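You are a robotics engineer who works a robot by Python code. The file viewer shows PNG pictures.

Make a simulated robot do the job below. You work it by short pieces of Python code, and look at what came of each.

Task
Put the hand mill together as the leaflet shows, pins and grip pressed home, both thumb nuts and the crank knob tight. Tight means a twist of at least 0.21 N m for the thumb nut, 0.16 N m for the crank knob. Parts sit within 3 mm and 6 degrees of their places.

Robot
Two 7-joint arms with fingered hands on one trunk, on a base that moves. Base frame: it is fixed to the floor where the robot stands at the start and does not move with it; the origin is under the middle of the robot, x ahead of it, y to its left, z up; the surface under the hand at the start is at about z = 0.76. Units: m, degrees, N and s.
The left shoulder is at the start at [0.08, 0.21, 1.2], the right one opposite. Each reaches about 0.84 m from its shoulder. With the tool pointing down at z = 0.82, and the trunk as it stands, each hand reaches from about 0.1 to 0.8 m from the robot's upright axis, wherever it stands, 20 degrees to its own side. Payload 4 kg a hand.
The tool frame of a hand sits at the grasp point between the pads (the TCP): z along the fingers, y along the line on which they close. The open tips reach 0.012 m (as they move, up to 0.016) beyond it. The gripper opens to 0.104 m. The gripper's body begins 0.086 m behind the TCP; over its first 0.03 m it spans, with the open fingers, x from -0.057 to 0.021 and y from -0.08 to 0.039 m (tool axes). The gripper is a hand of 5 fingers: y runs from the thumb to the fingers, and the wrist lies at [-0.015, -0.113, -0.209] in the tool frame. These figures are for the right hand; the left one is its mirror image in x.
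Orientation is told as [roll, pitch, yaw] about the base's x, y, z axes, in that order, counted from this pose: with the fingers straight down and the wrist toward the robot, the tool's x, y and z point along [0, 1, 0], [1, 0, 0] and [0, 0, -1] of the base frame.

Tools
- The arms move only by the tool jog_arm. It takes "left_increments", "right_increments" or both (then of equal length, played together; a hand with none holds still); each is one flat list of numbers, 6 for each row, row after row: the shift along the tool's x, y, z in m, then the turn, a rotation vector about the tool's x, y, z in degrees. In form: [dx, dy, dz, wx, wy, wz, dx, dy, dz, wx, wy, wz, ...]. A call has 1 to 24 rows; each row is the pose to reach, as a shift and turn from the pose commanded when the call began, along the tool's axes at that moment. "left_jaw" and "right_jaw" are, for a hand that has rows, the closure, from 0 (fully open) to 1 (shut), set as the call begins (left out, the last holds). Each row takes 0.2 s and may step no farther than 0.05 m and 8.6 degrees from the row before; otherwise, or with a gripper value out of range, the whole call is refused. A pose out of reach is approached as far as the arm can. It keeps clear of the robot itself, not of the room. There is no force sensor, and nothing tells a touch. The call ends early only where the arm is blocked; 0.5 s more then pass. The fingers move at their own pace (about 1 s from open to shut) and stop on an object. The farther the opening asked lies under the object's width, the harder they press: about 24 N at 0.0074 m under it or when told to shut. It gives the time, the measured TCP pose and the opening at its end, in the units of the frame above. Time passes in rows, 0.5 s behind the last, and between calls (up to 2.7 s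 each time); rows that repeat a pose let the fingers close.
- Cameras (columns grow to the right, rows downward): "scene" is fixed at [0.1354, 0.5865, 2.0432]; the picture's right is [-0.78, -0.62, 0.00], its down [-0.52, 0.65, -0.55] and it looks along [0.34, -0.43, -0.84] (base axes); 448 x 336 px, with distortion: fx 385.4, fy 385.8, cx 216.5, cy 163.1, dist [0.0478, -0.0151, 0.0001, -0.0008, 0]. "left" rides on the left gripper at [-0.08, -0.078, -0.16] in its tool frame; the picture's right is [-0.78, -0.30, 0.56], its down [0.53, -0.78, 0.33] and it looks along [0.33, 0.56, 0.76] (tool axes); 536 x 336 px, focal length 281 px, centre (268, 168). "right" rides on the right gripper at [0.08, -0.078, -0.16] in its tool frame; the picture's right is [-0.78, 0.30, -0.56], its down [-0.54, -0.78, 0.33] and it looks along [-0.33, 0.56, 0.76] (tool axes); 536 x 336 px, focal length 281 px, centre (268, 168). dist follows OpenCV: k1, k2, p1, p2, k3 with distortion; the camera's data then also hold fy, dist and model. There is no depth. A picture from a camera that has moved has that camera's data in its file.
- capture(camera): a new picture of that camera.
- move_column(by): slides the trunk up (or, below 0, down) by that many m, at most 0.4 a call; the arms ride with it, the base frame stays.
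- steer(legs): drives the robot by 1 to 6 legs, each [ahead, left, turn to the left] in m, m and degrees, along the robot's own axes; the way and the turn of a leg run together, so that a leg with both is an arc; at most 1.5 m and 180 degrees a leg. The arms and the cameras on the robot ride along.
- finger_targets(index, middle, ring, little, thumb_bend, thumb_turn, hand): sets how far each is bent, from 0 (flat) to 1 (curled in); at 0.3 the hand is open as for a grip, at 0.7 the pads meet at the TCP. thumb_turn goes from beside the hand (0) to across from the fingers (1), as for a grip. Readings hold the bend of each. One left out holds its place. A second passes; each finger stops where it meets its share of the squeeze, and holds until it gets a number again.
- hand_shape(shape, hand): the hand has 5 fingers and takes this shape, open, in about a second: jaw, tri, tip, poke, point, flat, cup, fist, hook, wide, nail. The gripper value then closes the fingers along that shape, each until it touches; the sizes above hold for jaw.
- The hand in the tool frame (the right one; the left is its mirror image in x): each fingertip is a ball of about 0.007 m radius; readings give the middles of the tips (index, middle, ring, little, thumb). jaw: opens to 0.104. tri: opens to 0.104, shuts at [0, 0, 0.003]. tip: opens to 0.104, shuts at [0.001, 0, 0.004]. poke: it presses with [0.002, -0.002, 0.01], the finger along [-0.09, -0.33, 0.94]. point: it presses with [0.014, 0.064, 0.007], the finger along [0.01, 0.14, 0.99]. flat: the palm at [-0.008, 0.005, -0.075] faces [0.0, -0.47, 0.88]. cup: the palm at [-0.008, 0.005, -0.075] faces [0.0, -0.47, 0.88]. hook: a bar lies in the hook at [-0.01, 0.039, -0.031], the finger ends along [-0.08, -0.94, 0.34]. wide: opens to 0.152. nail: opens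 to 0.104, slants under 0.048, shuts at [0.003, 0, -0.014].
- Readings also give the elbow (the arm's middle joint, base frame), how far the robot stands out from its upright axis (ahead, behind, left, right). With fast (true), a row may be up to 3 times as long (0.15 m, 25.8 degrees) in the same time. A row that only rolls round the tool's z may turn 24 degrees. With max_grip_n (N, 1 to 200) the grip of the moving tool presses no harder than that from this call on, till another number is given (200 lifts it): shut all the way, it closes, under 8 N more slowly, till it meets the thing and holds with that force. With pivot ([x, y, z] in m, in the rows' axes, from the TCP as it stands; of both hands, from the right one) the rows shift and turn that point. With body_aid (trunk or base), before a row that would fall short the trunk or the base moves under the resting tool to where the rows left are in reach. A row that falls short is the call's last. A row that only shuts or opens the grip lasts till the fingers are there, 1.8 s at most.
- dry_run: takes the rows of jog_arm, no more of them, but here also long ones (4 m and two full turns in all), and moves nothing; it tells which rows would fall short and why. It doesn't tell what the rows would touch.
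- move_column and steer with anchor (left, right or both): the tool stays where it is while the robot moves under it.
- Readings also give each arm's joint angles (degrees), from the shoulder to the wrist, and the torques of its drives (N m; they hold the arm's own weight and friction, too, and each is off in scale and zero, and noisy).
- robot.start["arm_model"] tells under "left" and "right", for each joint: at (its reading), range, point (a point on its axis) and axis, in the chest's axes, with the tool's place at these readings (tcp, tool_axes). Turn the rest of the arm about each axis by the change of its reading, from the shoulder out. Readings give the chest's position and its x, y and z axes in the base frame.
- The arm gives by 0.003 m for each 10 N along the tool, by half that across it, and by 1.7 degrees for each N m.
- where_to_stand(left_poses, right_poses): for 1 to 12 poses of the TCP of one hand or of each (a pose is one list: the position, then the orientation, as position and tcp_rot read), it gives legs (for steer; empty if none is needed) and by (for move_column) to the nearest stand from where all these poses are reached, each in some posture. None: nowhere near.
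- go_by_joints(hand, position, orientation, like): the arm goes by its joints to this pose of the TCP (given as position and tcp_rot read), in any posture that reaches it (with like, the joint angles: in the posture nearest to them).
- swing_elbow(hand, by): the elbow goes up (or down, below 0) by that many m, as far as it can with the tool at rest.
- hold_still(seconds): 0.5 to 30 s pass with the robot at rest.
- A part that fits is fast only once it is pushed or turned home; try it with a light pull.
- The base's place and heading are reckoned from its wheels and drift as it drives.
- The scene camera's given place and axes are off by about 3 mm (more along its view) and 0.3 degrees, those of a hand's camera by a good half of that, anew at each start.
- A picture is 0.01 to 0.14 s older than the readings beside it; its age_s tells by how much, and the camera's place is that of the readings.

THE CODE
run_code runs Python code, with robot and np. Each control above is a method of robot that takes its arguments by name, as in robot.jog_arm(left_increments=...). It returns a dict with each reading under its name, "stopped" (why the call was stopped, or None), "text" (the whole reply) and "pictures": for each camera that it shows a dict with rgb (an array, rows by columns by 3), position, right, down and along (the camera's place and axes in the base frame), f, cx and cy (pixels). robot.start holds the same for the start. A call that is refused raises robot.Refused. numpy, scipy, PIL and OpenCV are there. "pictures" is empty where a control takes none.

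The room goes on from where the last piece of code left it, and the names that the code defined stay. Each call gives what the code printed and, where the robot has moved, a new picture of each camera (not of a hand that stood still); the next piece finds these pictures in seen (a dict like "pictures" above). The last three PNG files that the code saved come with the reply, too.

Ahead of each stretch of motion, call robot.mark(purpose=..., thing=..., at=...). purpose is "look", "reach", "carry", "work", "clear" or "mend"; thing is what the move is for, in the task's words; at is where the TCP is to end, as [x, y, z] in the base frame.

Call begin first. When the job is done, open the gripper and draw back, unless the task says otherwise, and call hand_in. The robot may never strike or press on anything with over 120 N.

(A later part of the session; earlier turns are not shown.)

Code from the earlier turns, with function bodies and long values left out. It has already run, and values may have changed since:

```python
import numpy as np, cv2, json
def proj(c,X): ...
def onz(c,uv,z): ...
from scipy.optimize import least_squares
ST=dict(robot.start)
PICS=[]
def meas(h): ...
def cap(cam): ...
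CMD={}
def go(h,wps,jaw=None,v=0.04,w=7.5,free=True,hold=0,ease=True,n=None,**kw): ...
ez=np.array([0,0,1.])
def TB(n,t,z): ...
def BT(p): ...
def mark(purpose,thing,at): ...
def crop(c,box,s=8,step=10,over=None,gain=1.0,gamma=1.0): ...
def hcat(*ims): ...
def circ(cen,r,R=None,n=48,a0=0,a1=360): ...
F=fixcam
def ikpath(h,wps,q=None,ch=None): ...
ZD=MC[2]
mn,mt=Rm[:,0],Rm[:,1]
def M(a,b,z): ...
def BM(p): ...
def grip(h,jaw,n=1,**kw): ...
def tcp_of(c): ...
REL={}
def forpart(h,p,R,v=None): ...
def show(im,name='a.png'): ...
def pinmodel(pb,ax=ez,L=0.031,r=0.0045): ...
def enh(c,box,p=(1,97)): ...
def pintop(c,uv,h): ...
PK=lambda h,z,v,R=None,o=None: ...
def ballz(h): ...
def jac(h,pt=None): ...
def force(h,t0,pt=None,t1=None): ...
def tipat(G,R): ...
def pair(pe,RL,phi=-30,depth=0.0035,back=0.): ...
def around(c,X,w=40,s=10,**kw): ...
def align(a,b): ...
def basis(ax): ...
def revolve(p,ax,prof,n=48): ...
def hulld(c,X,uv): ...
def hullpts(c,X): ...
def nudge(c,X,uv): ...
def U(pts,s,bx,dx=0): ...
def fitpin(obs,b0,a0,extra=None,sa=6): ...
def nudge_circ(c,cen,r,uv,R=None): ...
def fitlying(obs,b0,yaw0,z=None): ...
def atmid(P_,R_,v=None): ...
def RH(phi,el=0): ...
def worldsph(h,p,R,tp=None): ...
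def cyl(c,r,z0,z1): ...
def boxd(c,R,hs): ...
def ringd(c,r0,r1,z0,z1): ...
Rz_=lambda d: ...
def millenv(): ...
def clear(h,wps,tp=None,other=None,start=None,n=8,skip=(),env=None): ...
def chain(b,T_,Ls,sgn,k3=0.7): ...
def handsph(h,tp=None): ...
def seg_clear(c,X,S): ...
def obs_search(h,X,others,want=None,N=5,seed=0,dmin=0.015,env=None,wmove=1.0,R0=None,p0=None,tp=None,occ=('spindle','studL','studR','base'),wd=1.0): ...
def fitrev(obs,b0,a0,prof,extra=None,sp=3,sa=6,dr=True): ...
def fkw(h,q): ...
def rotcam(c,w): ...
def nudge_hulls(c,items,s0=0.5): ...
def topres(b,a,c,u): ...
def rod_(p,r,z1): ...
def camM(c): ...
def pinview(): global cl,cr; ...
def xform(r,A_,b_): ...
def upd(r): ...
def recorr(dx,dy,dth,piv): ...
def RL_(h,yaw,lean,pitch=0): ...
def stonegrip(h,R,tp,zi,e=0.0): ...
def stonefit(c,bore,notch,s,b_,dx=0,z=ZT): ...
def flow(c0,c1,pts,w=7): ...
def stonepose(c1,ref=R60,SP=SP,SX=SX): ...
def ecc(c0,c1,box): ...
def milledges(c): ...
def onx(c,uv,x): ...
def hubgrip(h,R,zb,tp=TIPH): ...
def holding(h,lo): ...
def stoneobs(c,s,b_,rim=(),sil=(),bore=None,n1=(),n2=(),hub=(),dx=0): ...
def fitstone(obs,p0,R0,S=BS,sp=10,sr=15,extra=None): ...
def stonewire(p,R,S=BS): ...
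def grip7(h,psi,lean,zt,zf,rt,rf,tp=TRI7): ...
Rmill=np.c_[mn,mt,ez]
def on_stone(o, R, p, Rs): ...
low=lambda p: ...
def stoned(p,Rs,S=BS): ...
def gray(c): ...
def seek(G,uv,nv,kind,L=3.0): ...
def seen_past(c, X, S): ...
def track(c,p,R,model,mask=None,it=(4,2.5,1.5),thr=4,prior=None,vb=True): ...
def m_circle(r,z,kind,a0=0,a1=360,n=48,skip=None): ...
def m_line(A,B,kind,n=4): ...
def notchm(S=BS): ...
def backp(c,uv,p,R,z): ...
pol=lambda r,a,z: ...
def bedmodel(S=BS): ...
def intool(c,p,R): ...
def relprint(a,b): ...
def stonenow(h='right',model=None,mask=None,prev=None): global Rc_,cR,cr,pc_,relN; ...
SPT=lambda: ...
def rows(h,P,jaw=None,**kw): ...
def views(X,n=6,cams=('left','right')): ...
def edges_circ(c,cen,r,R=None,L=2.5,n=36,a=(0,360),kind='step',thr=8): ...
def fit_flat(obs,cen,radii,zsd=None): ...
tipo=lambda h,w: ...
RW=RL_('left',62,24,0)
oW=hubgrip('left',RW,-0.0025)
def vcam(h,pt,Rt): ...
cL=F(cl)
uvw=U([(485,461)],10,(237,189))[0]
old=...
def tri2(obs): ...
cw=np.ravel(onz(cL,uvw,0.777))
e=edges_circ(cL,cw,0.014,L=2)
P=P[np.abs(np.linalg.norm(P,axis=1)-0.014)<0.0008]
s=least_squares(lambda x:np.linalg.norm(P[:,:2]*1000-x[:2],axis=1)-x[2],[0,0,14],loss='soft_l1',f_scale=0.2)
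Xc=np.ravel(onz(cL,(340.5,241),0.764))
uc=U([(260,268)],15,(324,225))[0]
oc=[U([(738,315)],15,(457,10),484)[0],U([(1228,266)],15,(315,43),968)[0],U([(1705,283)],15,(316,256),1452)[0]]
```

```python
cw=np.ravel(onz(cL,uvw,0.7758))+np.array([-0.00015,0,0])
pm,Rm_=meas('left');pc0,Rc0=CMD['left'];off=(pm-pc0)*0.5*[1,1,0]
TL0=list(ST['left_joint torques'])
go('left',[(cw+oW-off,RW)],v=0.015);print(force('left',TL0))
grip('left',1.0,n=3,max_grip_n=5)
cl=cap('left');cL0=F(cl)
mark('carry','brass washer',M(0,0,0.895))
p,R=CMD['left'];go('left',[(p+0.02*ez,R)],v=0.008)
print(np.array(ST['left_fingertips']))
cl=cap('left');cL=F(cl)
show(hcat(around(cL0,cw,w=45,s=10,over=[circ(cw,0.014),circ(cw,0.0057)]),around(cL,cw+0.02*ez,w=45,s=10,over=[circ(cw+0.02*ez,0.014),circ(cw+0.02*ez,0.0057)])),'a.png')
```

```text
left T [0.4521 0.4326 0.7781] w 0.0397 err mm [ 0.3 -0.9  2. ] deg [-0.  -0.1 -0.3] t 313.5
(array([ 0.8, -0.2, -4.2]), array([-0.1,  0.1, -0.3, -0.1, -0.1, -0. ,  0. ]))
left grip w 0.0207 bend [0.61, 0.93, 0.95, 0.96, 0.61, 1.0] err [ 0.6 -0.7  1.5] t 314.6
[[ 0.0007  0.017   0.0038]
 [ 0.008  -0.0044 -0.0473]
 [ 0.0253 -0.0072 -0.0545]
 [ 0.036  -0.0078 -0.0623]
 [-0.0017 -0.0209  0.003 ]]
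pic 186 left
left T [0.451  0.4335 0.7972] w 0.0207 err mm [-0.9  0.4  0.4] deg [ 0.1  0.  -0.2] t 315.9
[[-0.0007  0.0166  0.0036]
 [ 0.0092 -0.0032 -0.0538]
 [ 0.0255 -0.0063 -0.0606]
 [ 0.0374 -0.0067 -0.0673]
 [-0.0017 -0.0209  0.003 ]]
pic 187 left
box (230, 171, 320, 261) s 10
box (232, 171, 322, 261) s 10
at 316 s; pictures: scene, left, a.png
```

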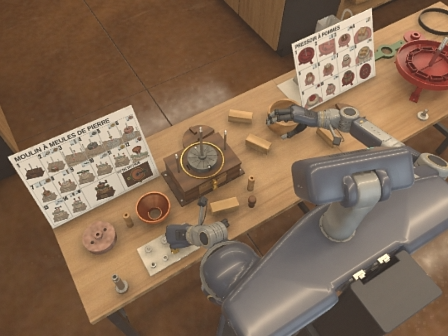

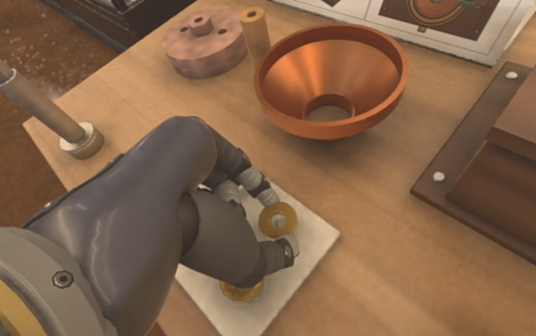

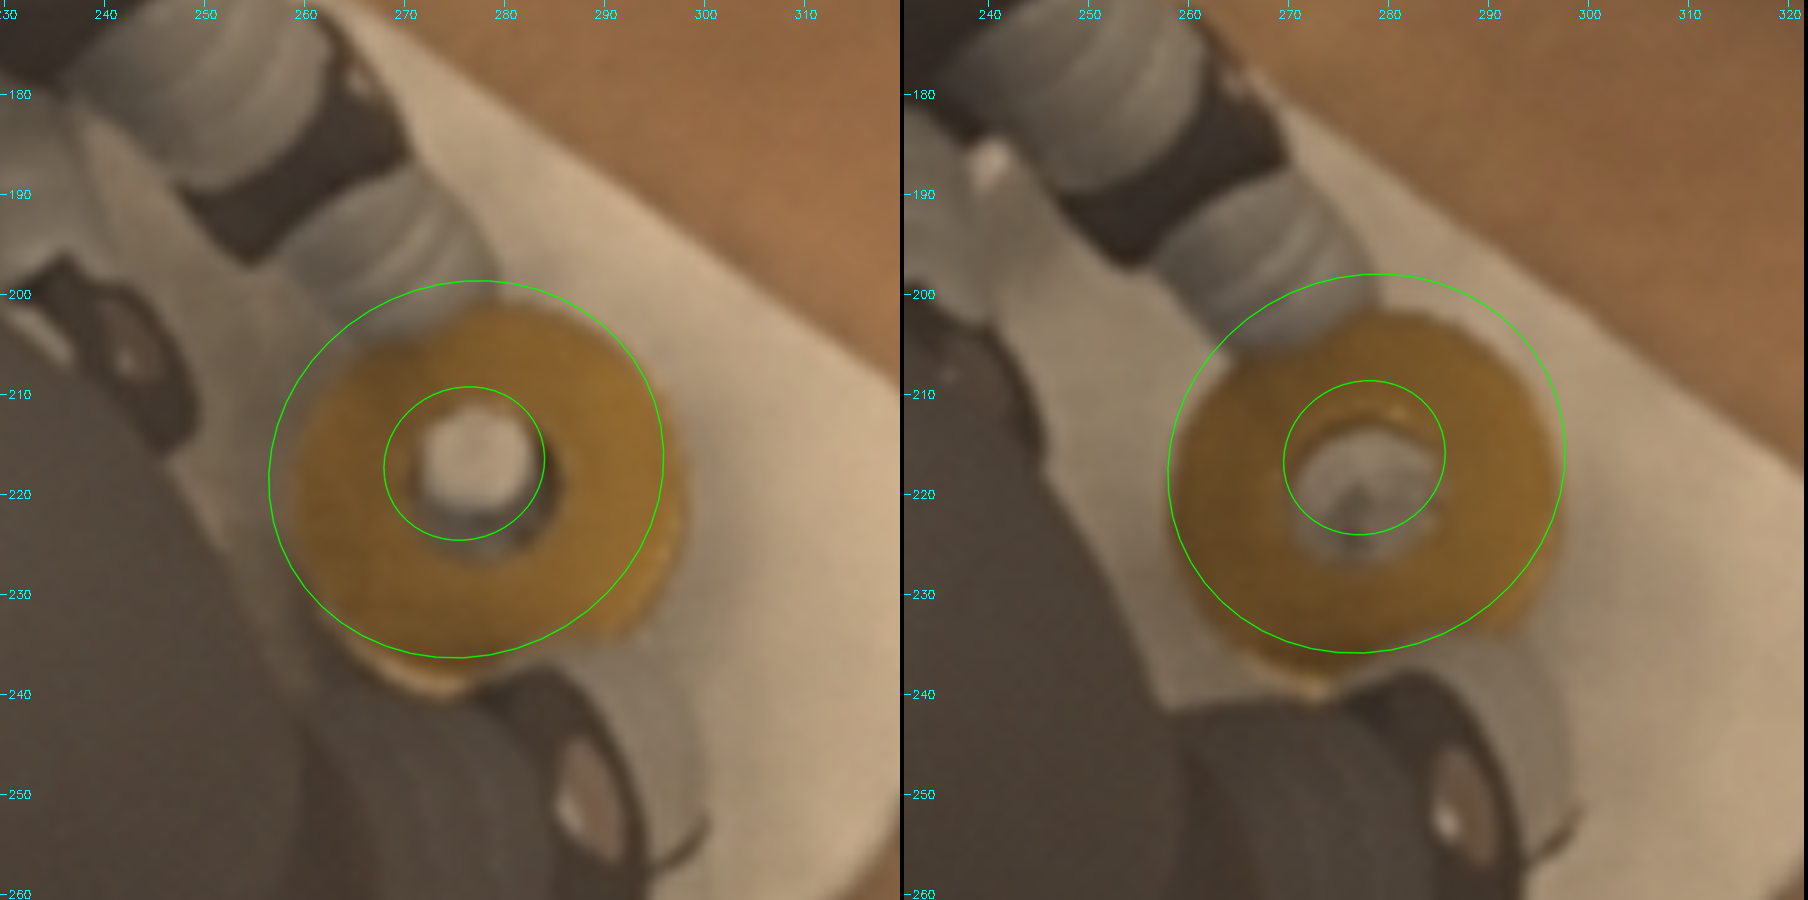

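```python
def flatnow(c,cen,r,L=2.5,R=None):
    """a level ring of known radius: its centre, from its rim in one picture"""
    for L_ in (L,1.5):
        e=edges_circ(c,cen,r,R,L=L_,n=60)
        def f(x):
            P=np.array([np.ravel(onz(c,u,cen[2]+x[2]*1e-3)) for u in e])-cen;return np.r_[(np.linalg.norm(P[:,:2]*1000-x[:2],axis=1)-r*1000)/0.15,x[2]/2]
        s=least_squares(f,np.zeros(3),loss='cauchy');cen=cen+s.x*1e-3
    print('n',len(e),'good',(np.abs(s.fun[:-1])<2).sum(),'T',BT(cen).round(4));return cen
w0=np.ravel(onz(cL,(277.4,219.4),0.7945));w0=flatnow(cL,w0,0.014)
pt,Rt=tcp_of(cL);REL['left']=(Rt.T@(w0-pt),Rt.T);print(REL['left'][0])
Rw=Rz_(-17)
wps=[forpart('left',TB(0.475,0.40,0.89),Rz_(-6)),forpart('left',TB(0.55,0.31,1.02),Rz_(-14)),forpart('left',M(-0.012,0.01,1.057),Rw),forpart('left',M(0,0,1.054),Rw)]
clear('left',wps);ikpath('left',wps)
go('left',wps,v=0.04,w=6);holding('left',0.015)
cl=cap('left');cL=F(cl);pt,Rt=tcp_of(cL);w1=flatnow(cL,pt+Rt@REL['left'][0],0.014);print(BM(w1))
cr=cap('right');cR=F(cr)
show(hcat(around(cL,w1,w=28,s=16,over=[circ(w1,0.014),circ(w1,0.0057),(circ(M(0,0,1.045),0.0035),(255,0,0))]),around(cR,w1,w=28,s=16,over=[circ(w1,0.014),(circ(M(0,0,1.045),0.0035),(255,0,0))])),'a.png')
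```

```text
n 50 good 42 T [0.4535 0.4324 0.7912]
[-0.0001 -0.0002  0.0058]
left {'spindle': (9, np.float64(4.0), 19)}
left [0.4731 0.4015 0.8953] [ 33.   1. -55. 122. -30. -91.  76.] err 0.0 0.0 elbow [0.1  0.45 0.9 ]
left [0.5483 0.3118 1.0253] [ -21.   38.   -8.  109.  -28. -112.   66.] err 0.0 0.0 elbow [0.28 0.38 0.95]
left [0.615  0.2524 1.0623] [ -39.   53.   13.   88.  -40. -101.   59.] err 0.0 0.0 elbow [0.29 0.3  1.01]
left [0.6271 0.2426 1.0593] [-49.  57.  28.  84. -50. -93.  55.] err 0.0 0.0 elbow [0.27 0.25 1.02]
left T [0.63   0.2449 1.0597] w 0.0193 err mm [2.9 2.3 0.4] deg [-0.   0.3  0.4] t 318.7
width 0.0193
pic 188 left
n 47 good 29 T [0.6305 0.2405 1.0595]
[ 0.0018 -0.0002  1.0595]
pic 189 right
box (249, 191, 305, 247) s 16
box (184, 51, 240, 107) s 16
at 319 s; pictures: scene, left, a.png
```

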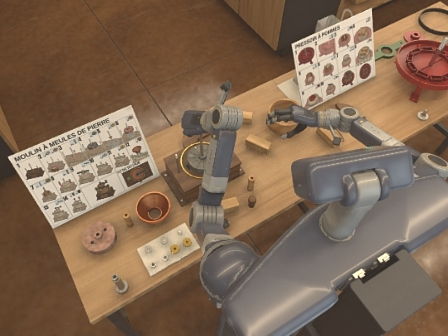

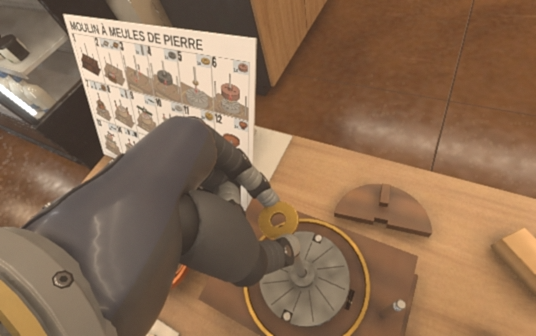

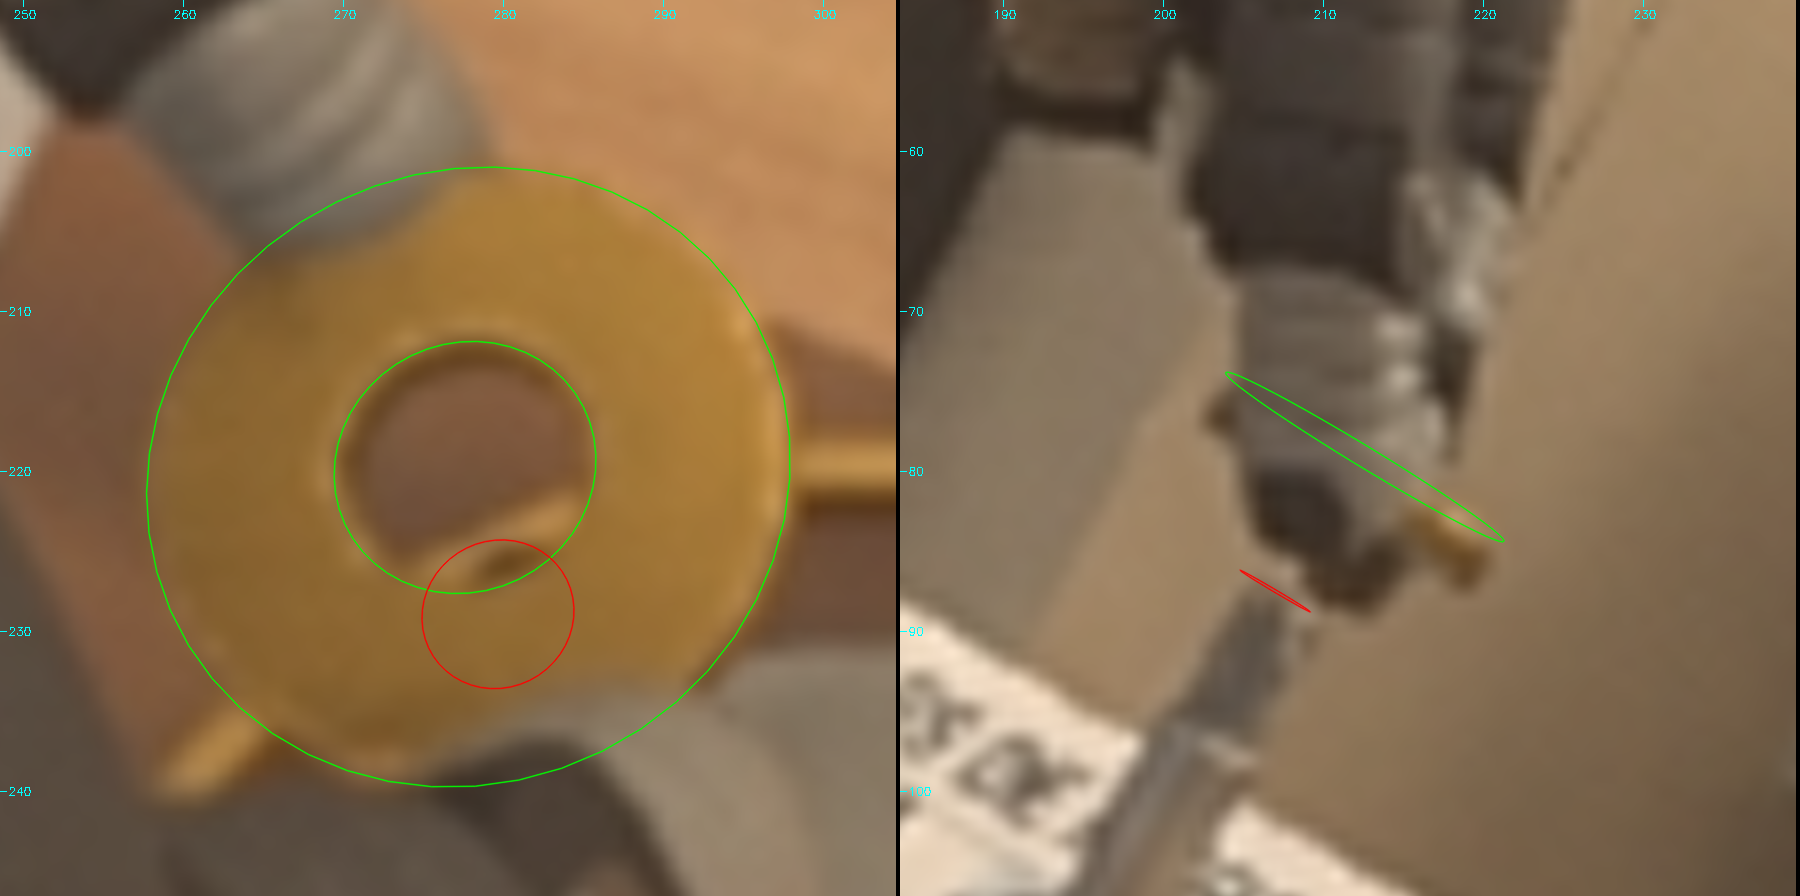

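```python
uv=proj(cL,w1[None])[0];w1=np.ravel(onz(cL,uv,1.0572));sp=np.ravel(onz(cL,U([(500,620)],16,(249,191))[0],1.045))
print(BM(w1),BM(sp));REL['left']=(Rt.T@(w1-pt),Rt.T)
d=(sp-w1)*[1,1,0];p,R=CMD['left']
go('left',[(p+d-0.006*ez,R),(p+d-0.0175*ez,R)],v=0.005);holding('left',0.015)
def washnow(r=0.014,rb=0.0056,zt=1.045,rt=0.0031):
    global cl,cL,w1,cr,cR
    cl=cap('left');cL=F(cl);pt,Rt=tcp_of(cL);w_=pt+Rt@REL['left'][0];w1=flatnow(cL,w_,r);w1=np.ravel(onz(cL,proj(cL,w1[None])[0],w_[2]));print(BM(w1).round(4))
    cr=cap('right');cR=F(cr)
    show(hcat(around(cL,w1,w=16,s=28,over=[circ(w1,rb),(circ(np.r_[w1[:2],zt],rt),(255,0,0))],gamma=0.8),around(cR,w1,w=28,s=16,over=[circ(w1,r),(circ(M(0,0,1.045),0.0035),(255,0,0))])),'a.png')
washnow()
```

```text
[0.0024 0.0006 1.0572] [-0.0002 -0.0003  1.045 ]
left T [0.6247 0.2435 1.0392] w 0.0168 err mm [-1.4  0.6 -2.6] deg [ 0.   0.1 -0. ] t 320.0
width 0.0168
pic 190 left
n 11 good 6 T [0.6283 0.2426 1.0306]
[-0.0022 -0.0001  1.0368]
pic 191 right
box (261, 202, 293, 234) s 28
box (175, 63, 231, 119) s 16
at 320 s; pictures: scene, left, a.png
```

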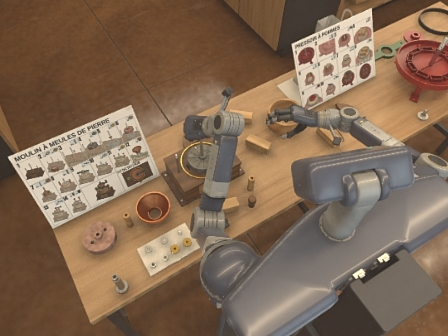

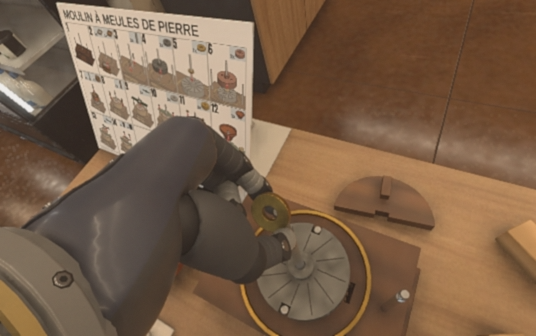

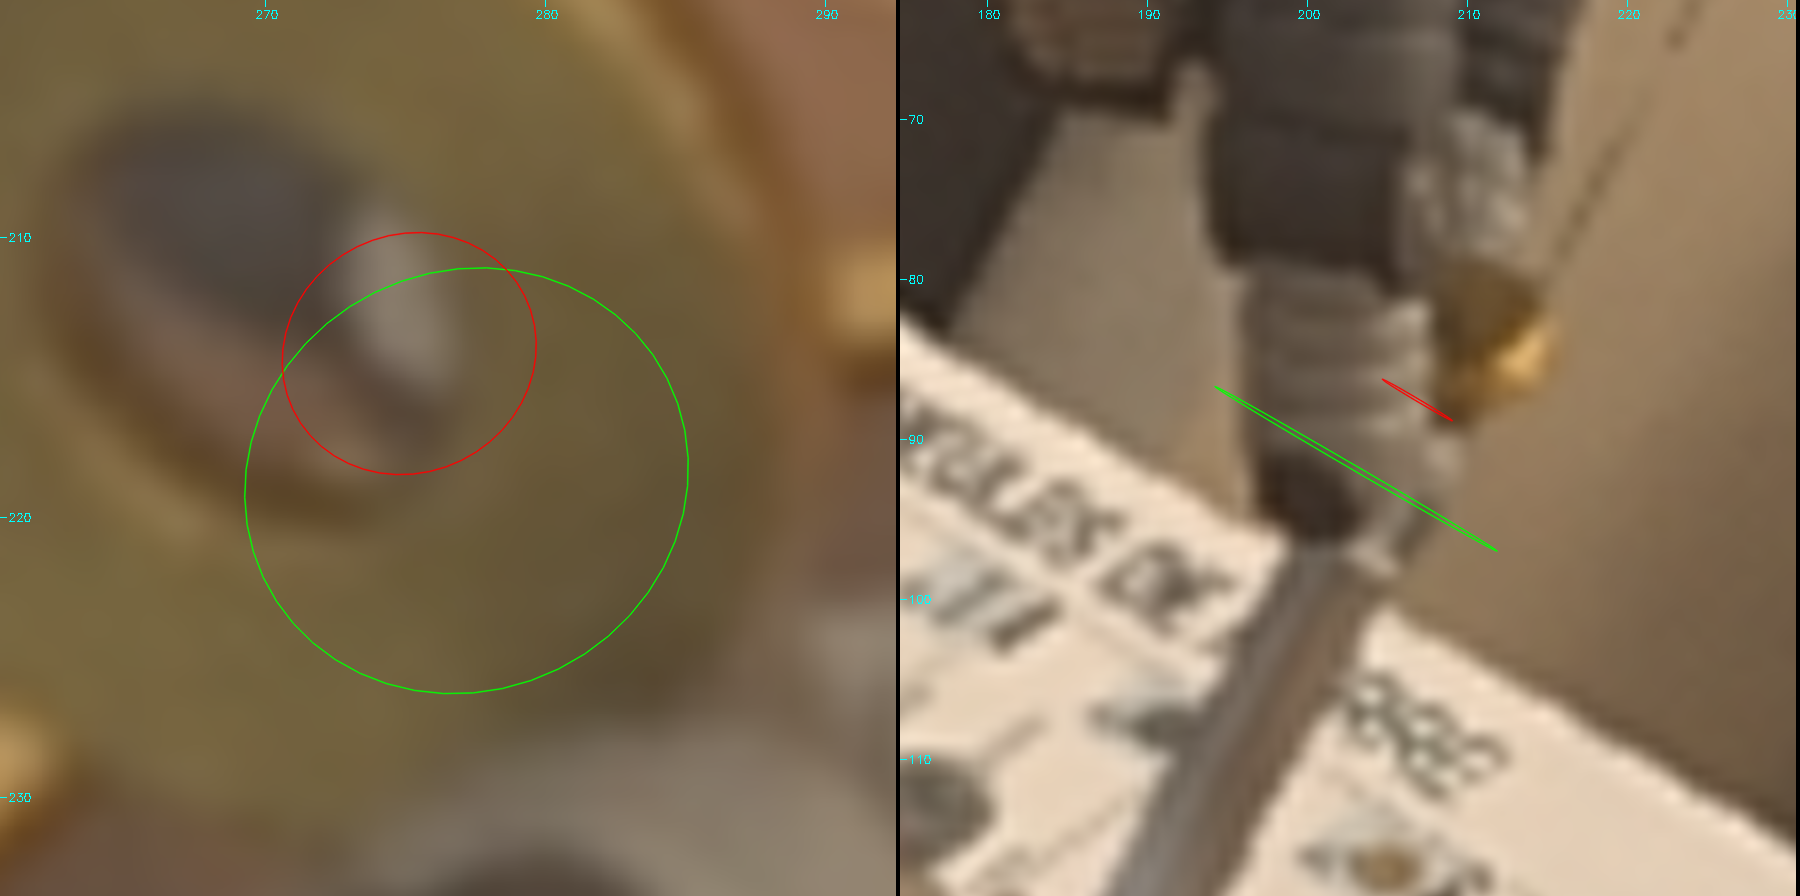

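```python
print(np.array(ST['left_fingertips']));pt,Rt=tcp_of(cL);tpw=pt+np.array(ST['left_fingertips'])@Rt.T;print([BM(x).round(4) for x in tpw[[0,4]]])
show(hcat(crop(cL,(238,175,318,285),s=11,step=10,gamma=0.75,over=[(circ(M(0,0,1.045),0.0031),(255,0,0)),(circ(M(0,0,ZD+0.0365),0.005),(255,0,0)),tpw[0],tpw[4]]),crop(cR,(185,60,230,110),s=18,gamma=0.7)),'a.png')
```

```text
[[-0.0008  0.0112  0.003 ]
 [ 0.0078 -0.0034 -0.0538]
 [ 0.025  -0.0057 -0.0612]
 [ 0.0362 -0.0071 -0.0667]
 [ 0.0004 -0.0161  0.0018]]
[array([0.0061, 0.0091, 1.0362]), array([-0.0146, -0.0088,  1.0369])]
at 320 s; pictures: a.png
```

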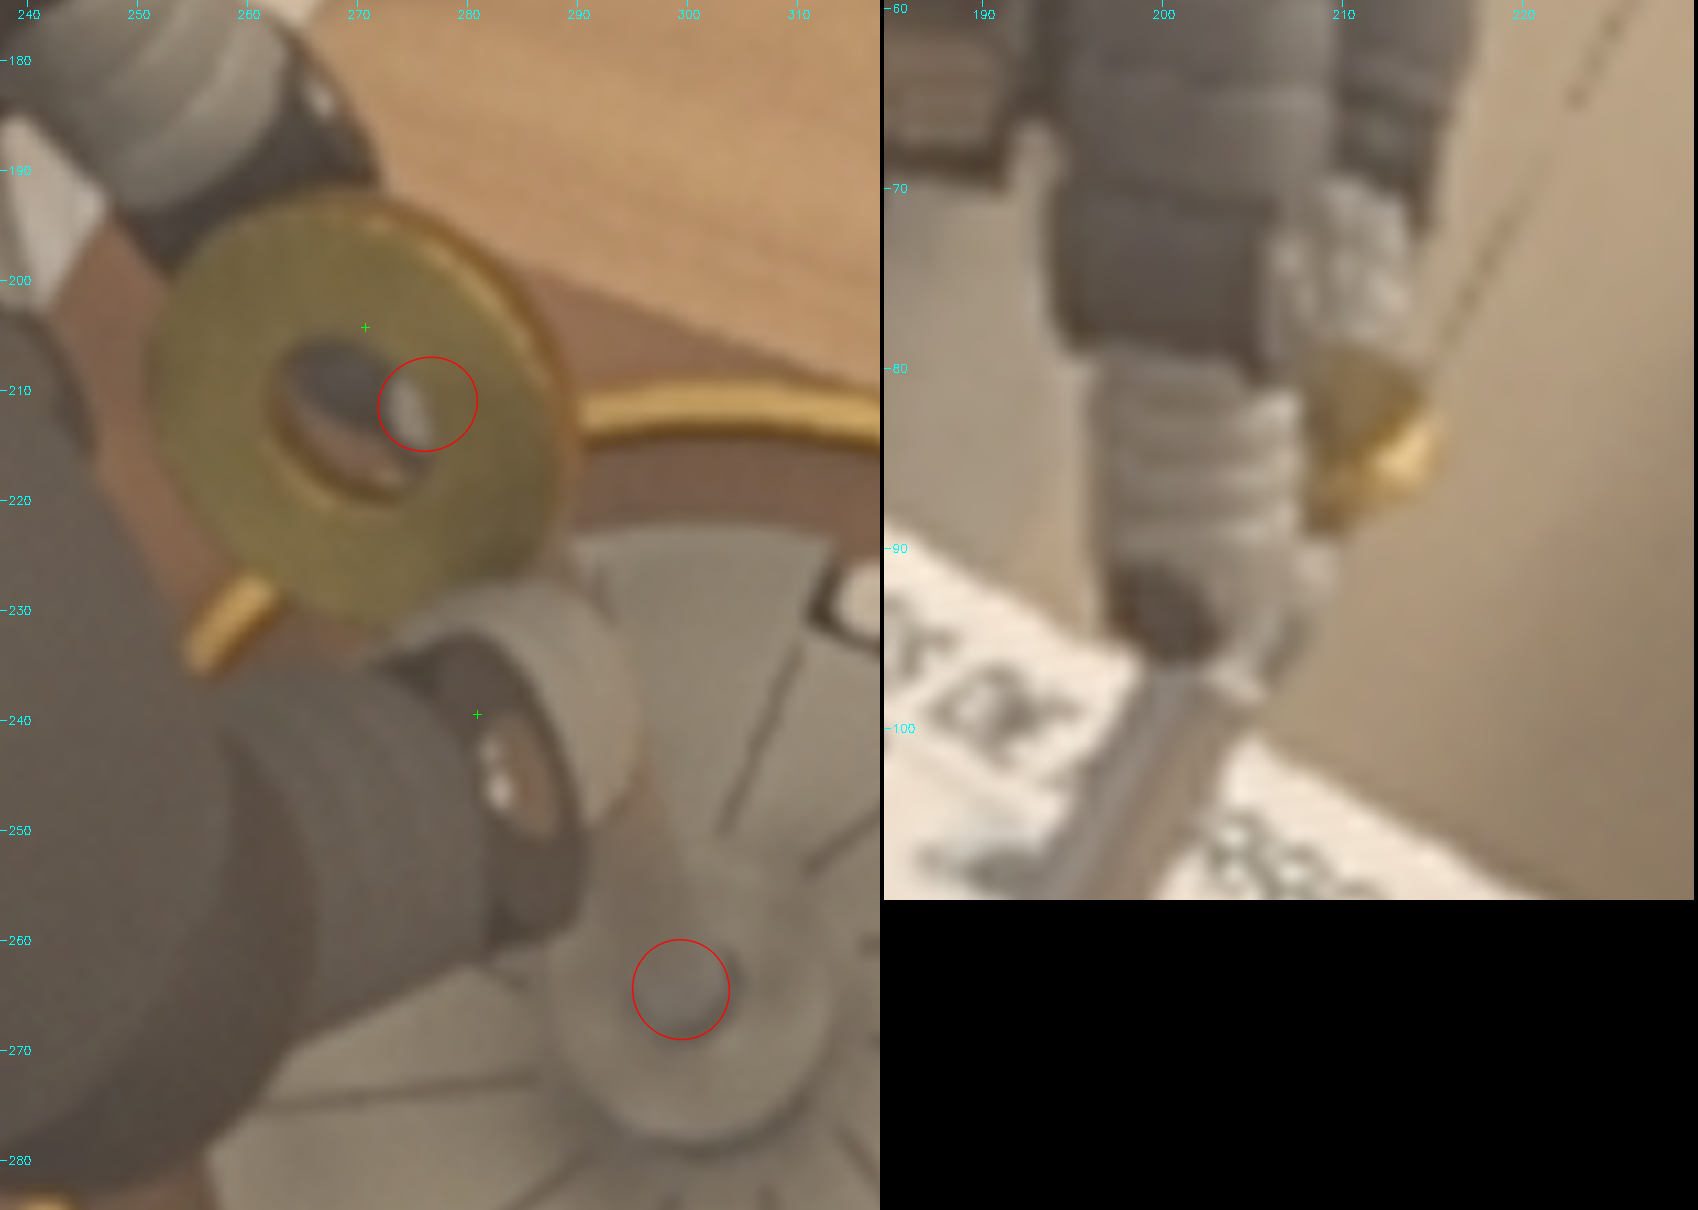

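```python
bx=(238,175)
top=U([(330,200),(230,232),(170,300),(146,380),(160,470),(200,545),(290,610),(380,630),(400,215),(470,265),(530,340),(565,430),(560,510)],11,bx)
hole=U([(320,338),(275,380),(266,420),(300,472),(380,507),(430,470),(425,410),(385,355)],11,bx)
silL=U([(400,197),(480,250),(545,330),(582,430)],11,bx)
silR=U([(1370,345),(1420,375),(1443,430),(1430,485),(1380,515),(1340,535)],18,(185,60),884)
cRn=nudge(cR,M(0,0,1.032),U([(1202,690)],18,(185,60),884)[0])
def f(x):
    p=M(0,0,1.047)+x[:3]*1e-3;a=np.array([x[3],x[4],1.]);a/=np.linalg.norm(a);B_=basis(a)
    body=revolve(p,a,[(0.014,0),(0.014,-0.003)])
    return np.r_[hulld(cL,circ(p,0.014,B_),top),hulld(cL,circ(p,0.0056,B_),hole),hulld(cL,body,silL),hulld(cRn,body,silR)]/0.4
s=least_squares(f,[-3,3,0,-0.5,0.2],x_scale=[1,1,1,.05,.05]);x=s.x;pw=M(0,0,1.047)+x[:3]*1e-3;aw=np.array([x[3],x[4],1.]);aw/=np.linalg.norm(aw)
print(BM(pw).round(4),'normal',(Rmill.T@aw).round(2),'tilt',np.degrees(np.arccos(aw[2])),s.fun.round(1))
Bw=basis(aw);ov=[circ(pw,0.014,Bw),circ(pw-0.003*aw,0.014,Bw),circ(pw,0.0056,Bw)]
show(hcat(crop(cL,(238,175,318,255),s=11,step=10,gamma=0.75,over=ov),crop(cRn,(185,60,230,110),s=18,gamma=0.7,over=ov+[(circ(M(0,0,1.045),0.0031),(255,0,0)),tpw[0],tpw[4]])),'a.png')
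print('tips in washer frame',((tpw[[0,4]]-pw)@Bw*1000).round(1),'spindle top',((M(0,0,1.045)-pw)@Bw*1000).round(1), 'down dir', (-ez@Bw).round(2))
```

```text
[-0.0052  0.0014  1.0521] normal [-0.76 -0.01  0.65] tilt 49.54231143523697 [ 0.9 -2.3 -2.6 -0.4  1.1  2.1  0.1 -2.1  1.9  0.7  0.2  0.3 -0.9  0.
 -1.2  0.1 -1.6 -1.  -0.1 -0.6  0.1 -0.1 -1.8 -2.1 -1.1  1.8  0.3 -0.
  0.7  0.1  0.5]
tips in washer frame [[ -4.8   7.6 -18.9]
 [-17.5 -10.3  -2.7]] spindle top [-2.  -1.4 -8.5] down dir [-0.76 -0.01 -0.65]
at 320 s; pictures: a.png
```

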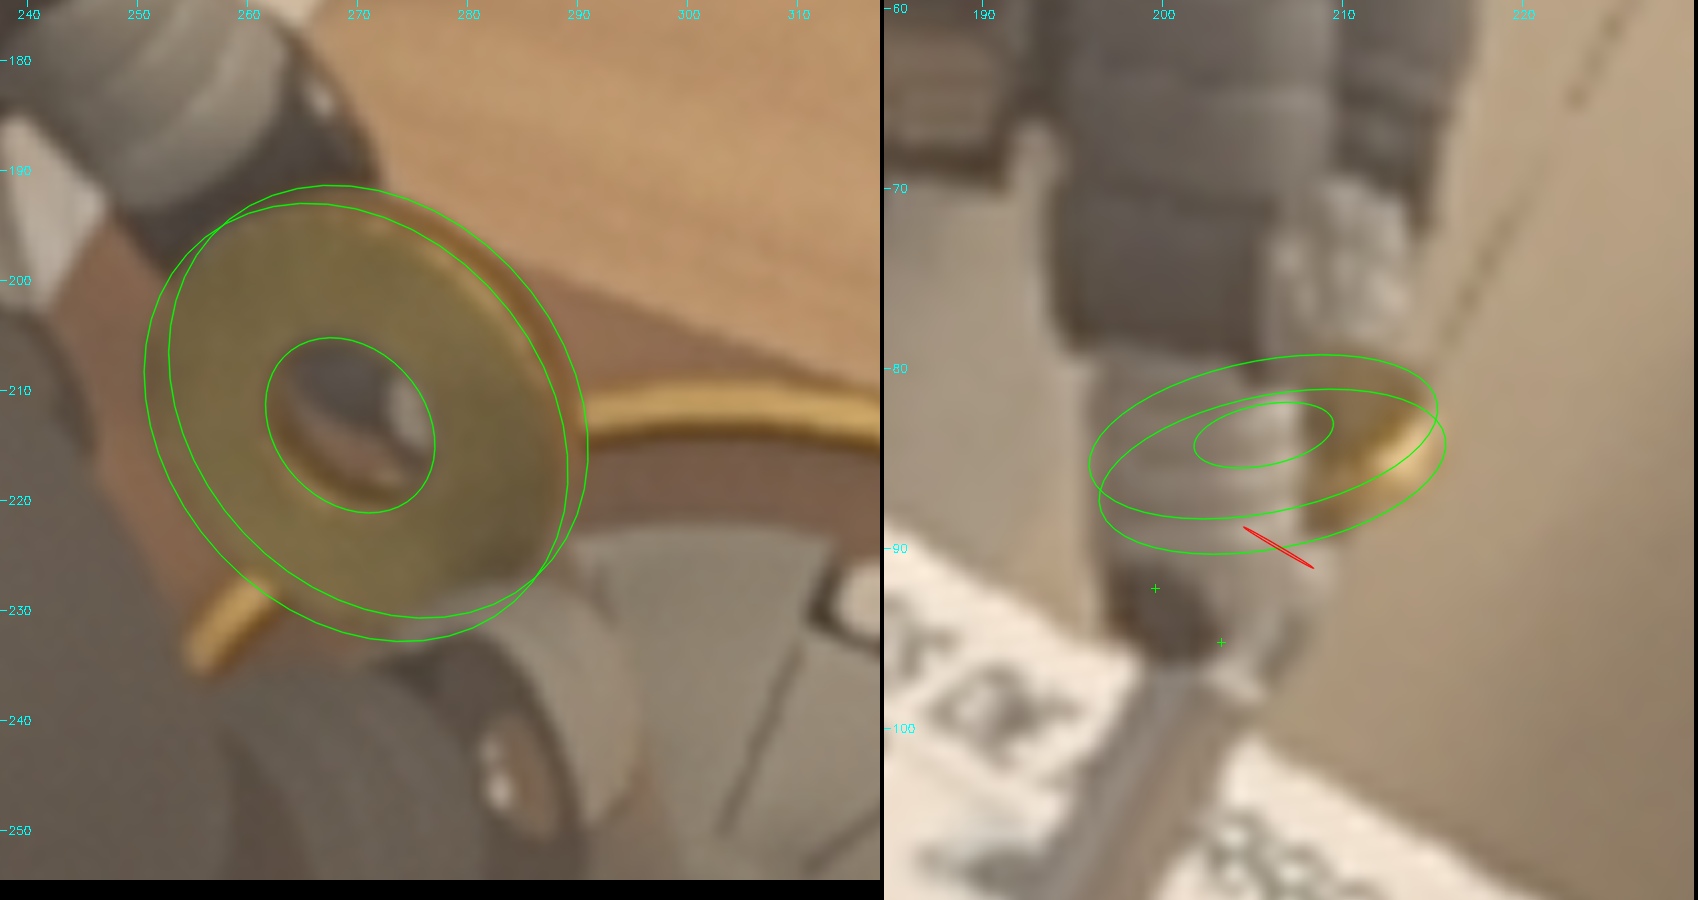

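```python
c190=cl;pt,Rt=tcp_of(cL);WREL=(Rt.T@(pw-pt),Rt.T@Bw)
mark('mend','brass washer',M(0,0,1.05))
p,R=CMD['left'];go('left',[(p+0.0008*(mn+mt)+0.018*ez,R)],v=0.006);print(np.array(ST['left_fingertips']))
cl=cap('left');cL=F(cl);cr=cap('right');cR=F(cr);cRn=nudge(cR,M(0,0,1.032),U([(1202,690)],18,(185,60),884)[0])
pt,Rt=tcp_of(cL);pw,Bw=pt+Rt@WREL[0],Rt@WREL[1];aw=Bw[:,2]
ov=[circ(pw,0.014,Bw),circ(pw-0.003*aw,0.014,Bw),circ(pw,0.0056,Bw)]
show(hcat(crop(cL,(238,175,318,255),s=11,step=10,gamma=0.75,over=ov),crop(cRn,(190,50,235,100),s=18,gamma=0.7,over=ov+[(circ(M(0,0,1.045),0.0031),(255,0,0))])),'a.png')
```

```text
left T [0.6257 0.2437 1.0591] w 0.0026 err mm [-0.9  0.1 -0.1] deg [-0.1  0.1 -0. ] t 321.5
[[-0.0006  0.0068  0.0039]
 [ 0.009  -0.0039 -0.0478]
 [ 0.0253 -0.0069 -0.0564]
 [ 0.0361 -0.008  -0.0626]
 [ 0.0001 -0.0102  0.003 ]]
pic 192 left
pic 193 right
at 321 s; pictures: scene, left, a.png
```

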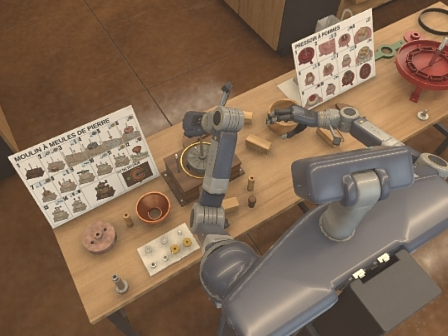

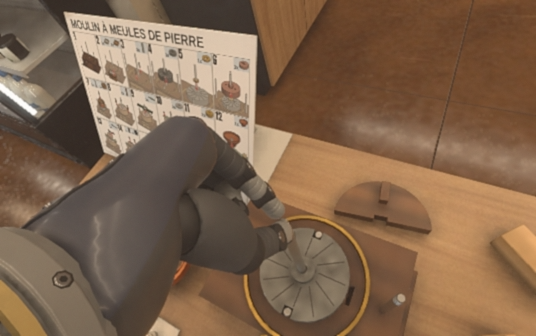

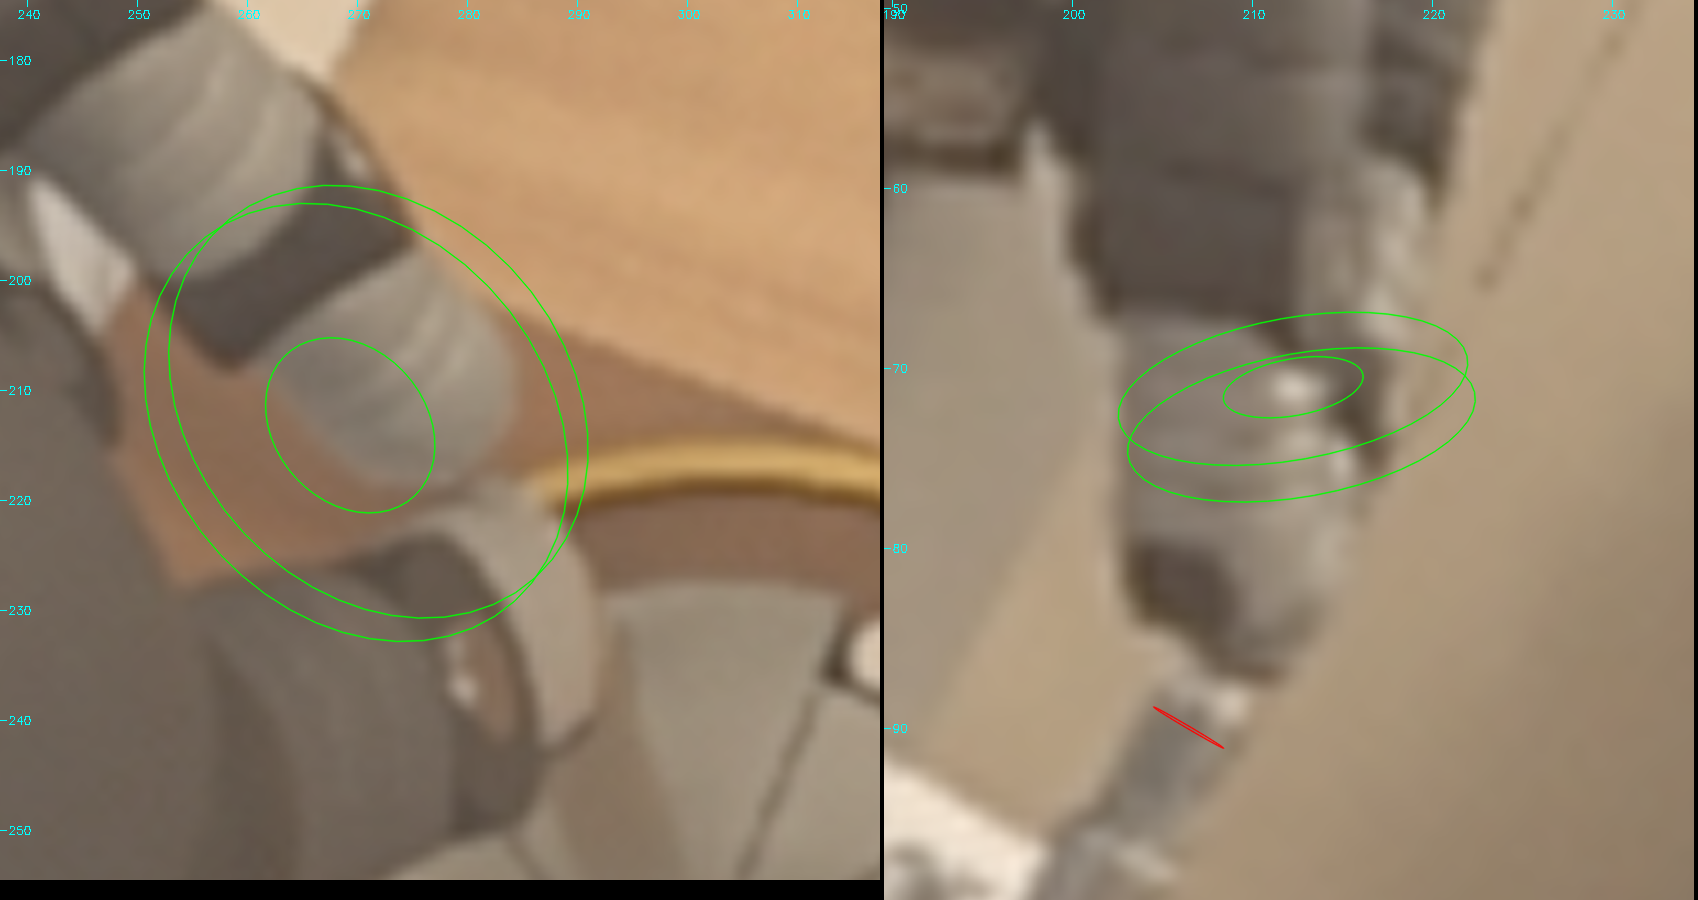

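```python
cs=cap('scene');cS=F(cs)
show(crop(cS,(70,100,300,310),s=7,step=20),'a.png');show(crop(cL,(140,130,536,336),s=4.5,step=20),'b.png');show(crop(cR,(0,60,300,336),s=5,step=20),'c.png')
```

```text
pic 194 scene
at 321 s; pictures: a.png, b.png, c.png
```

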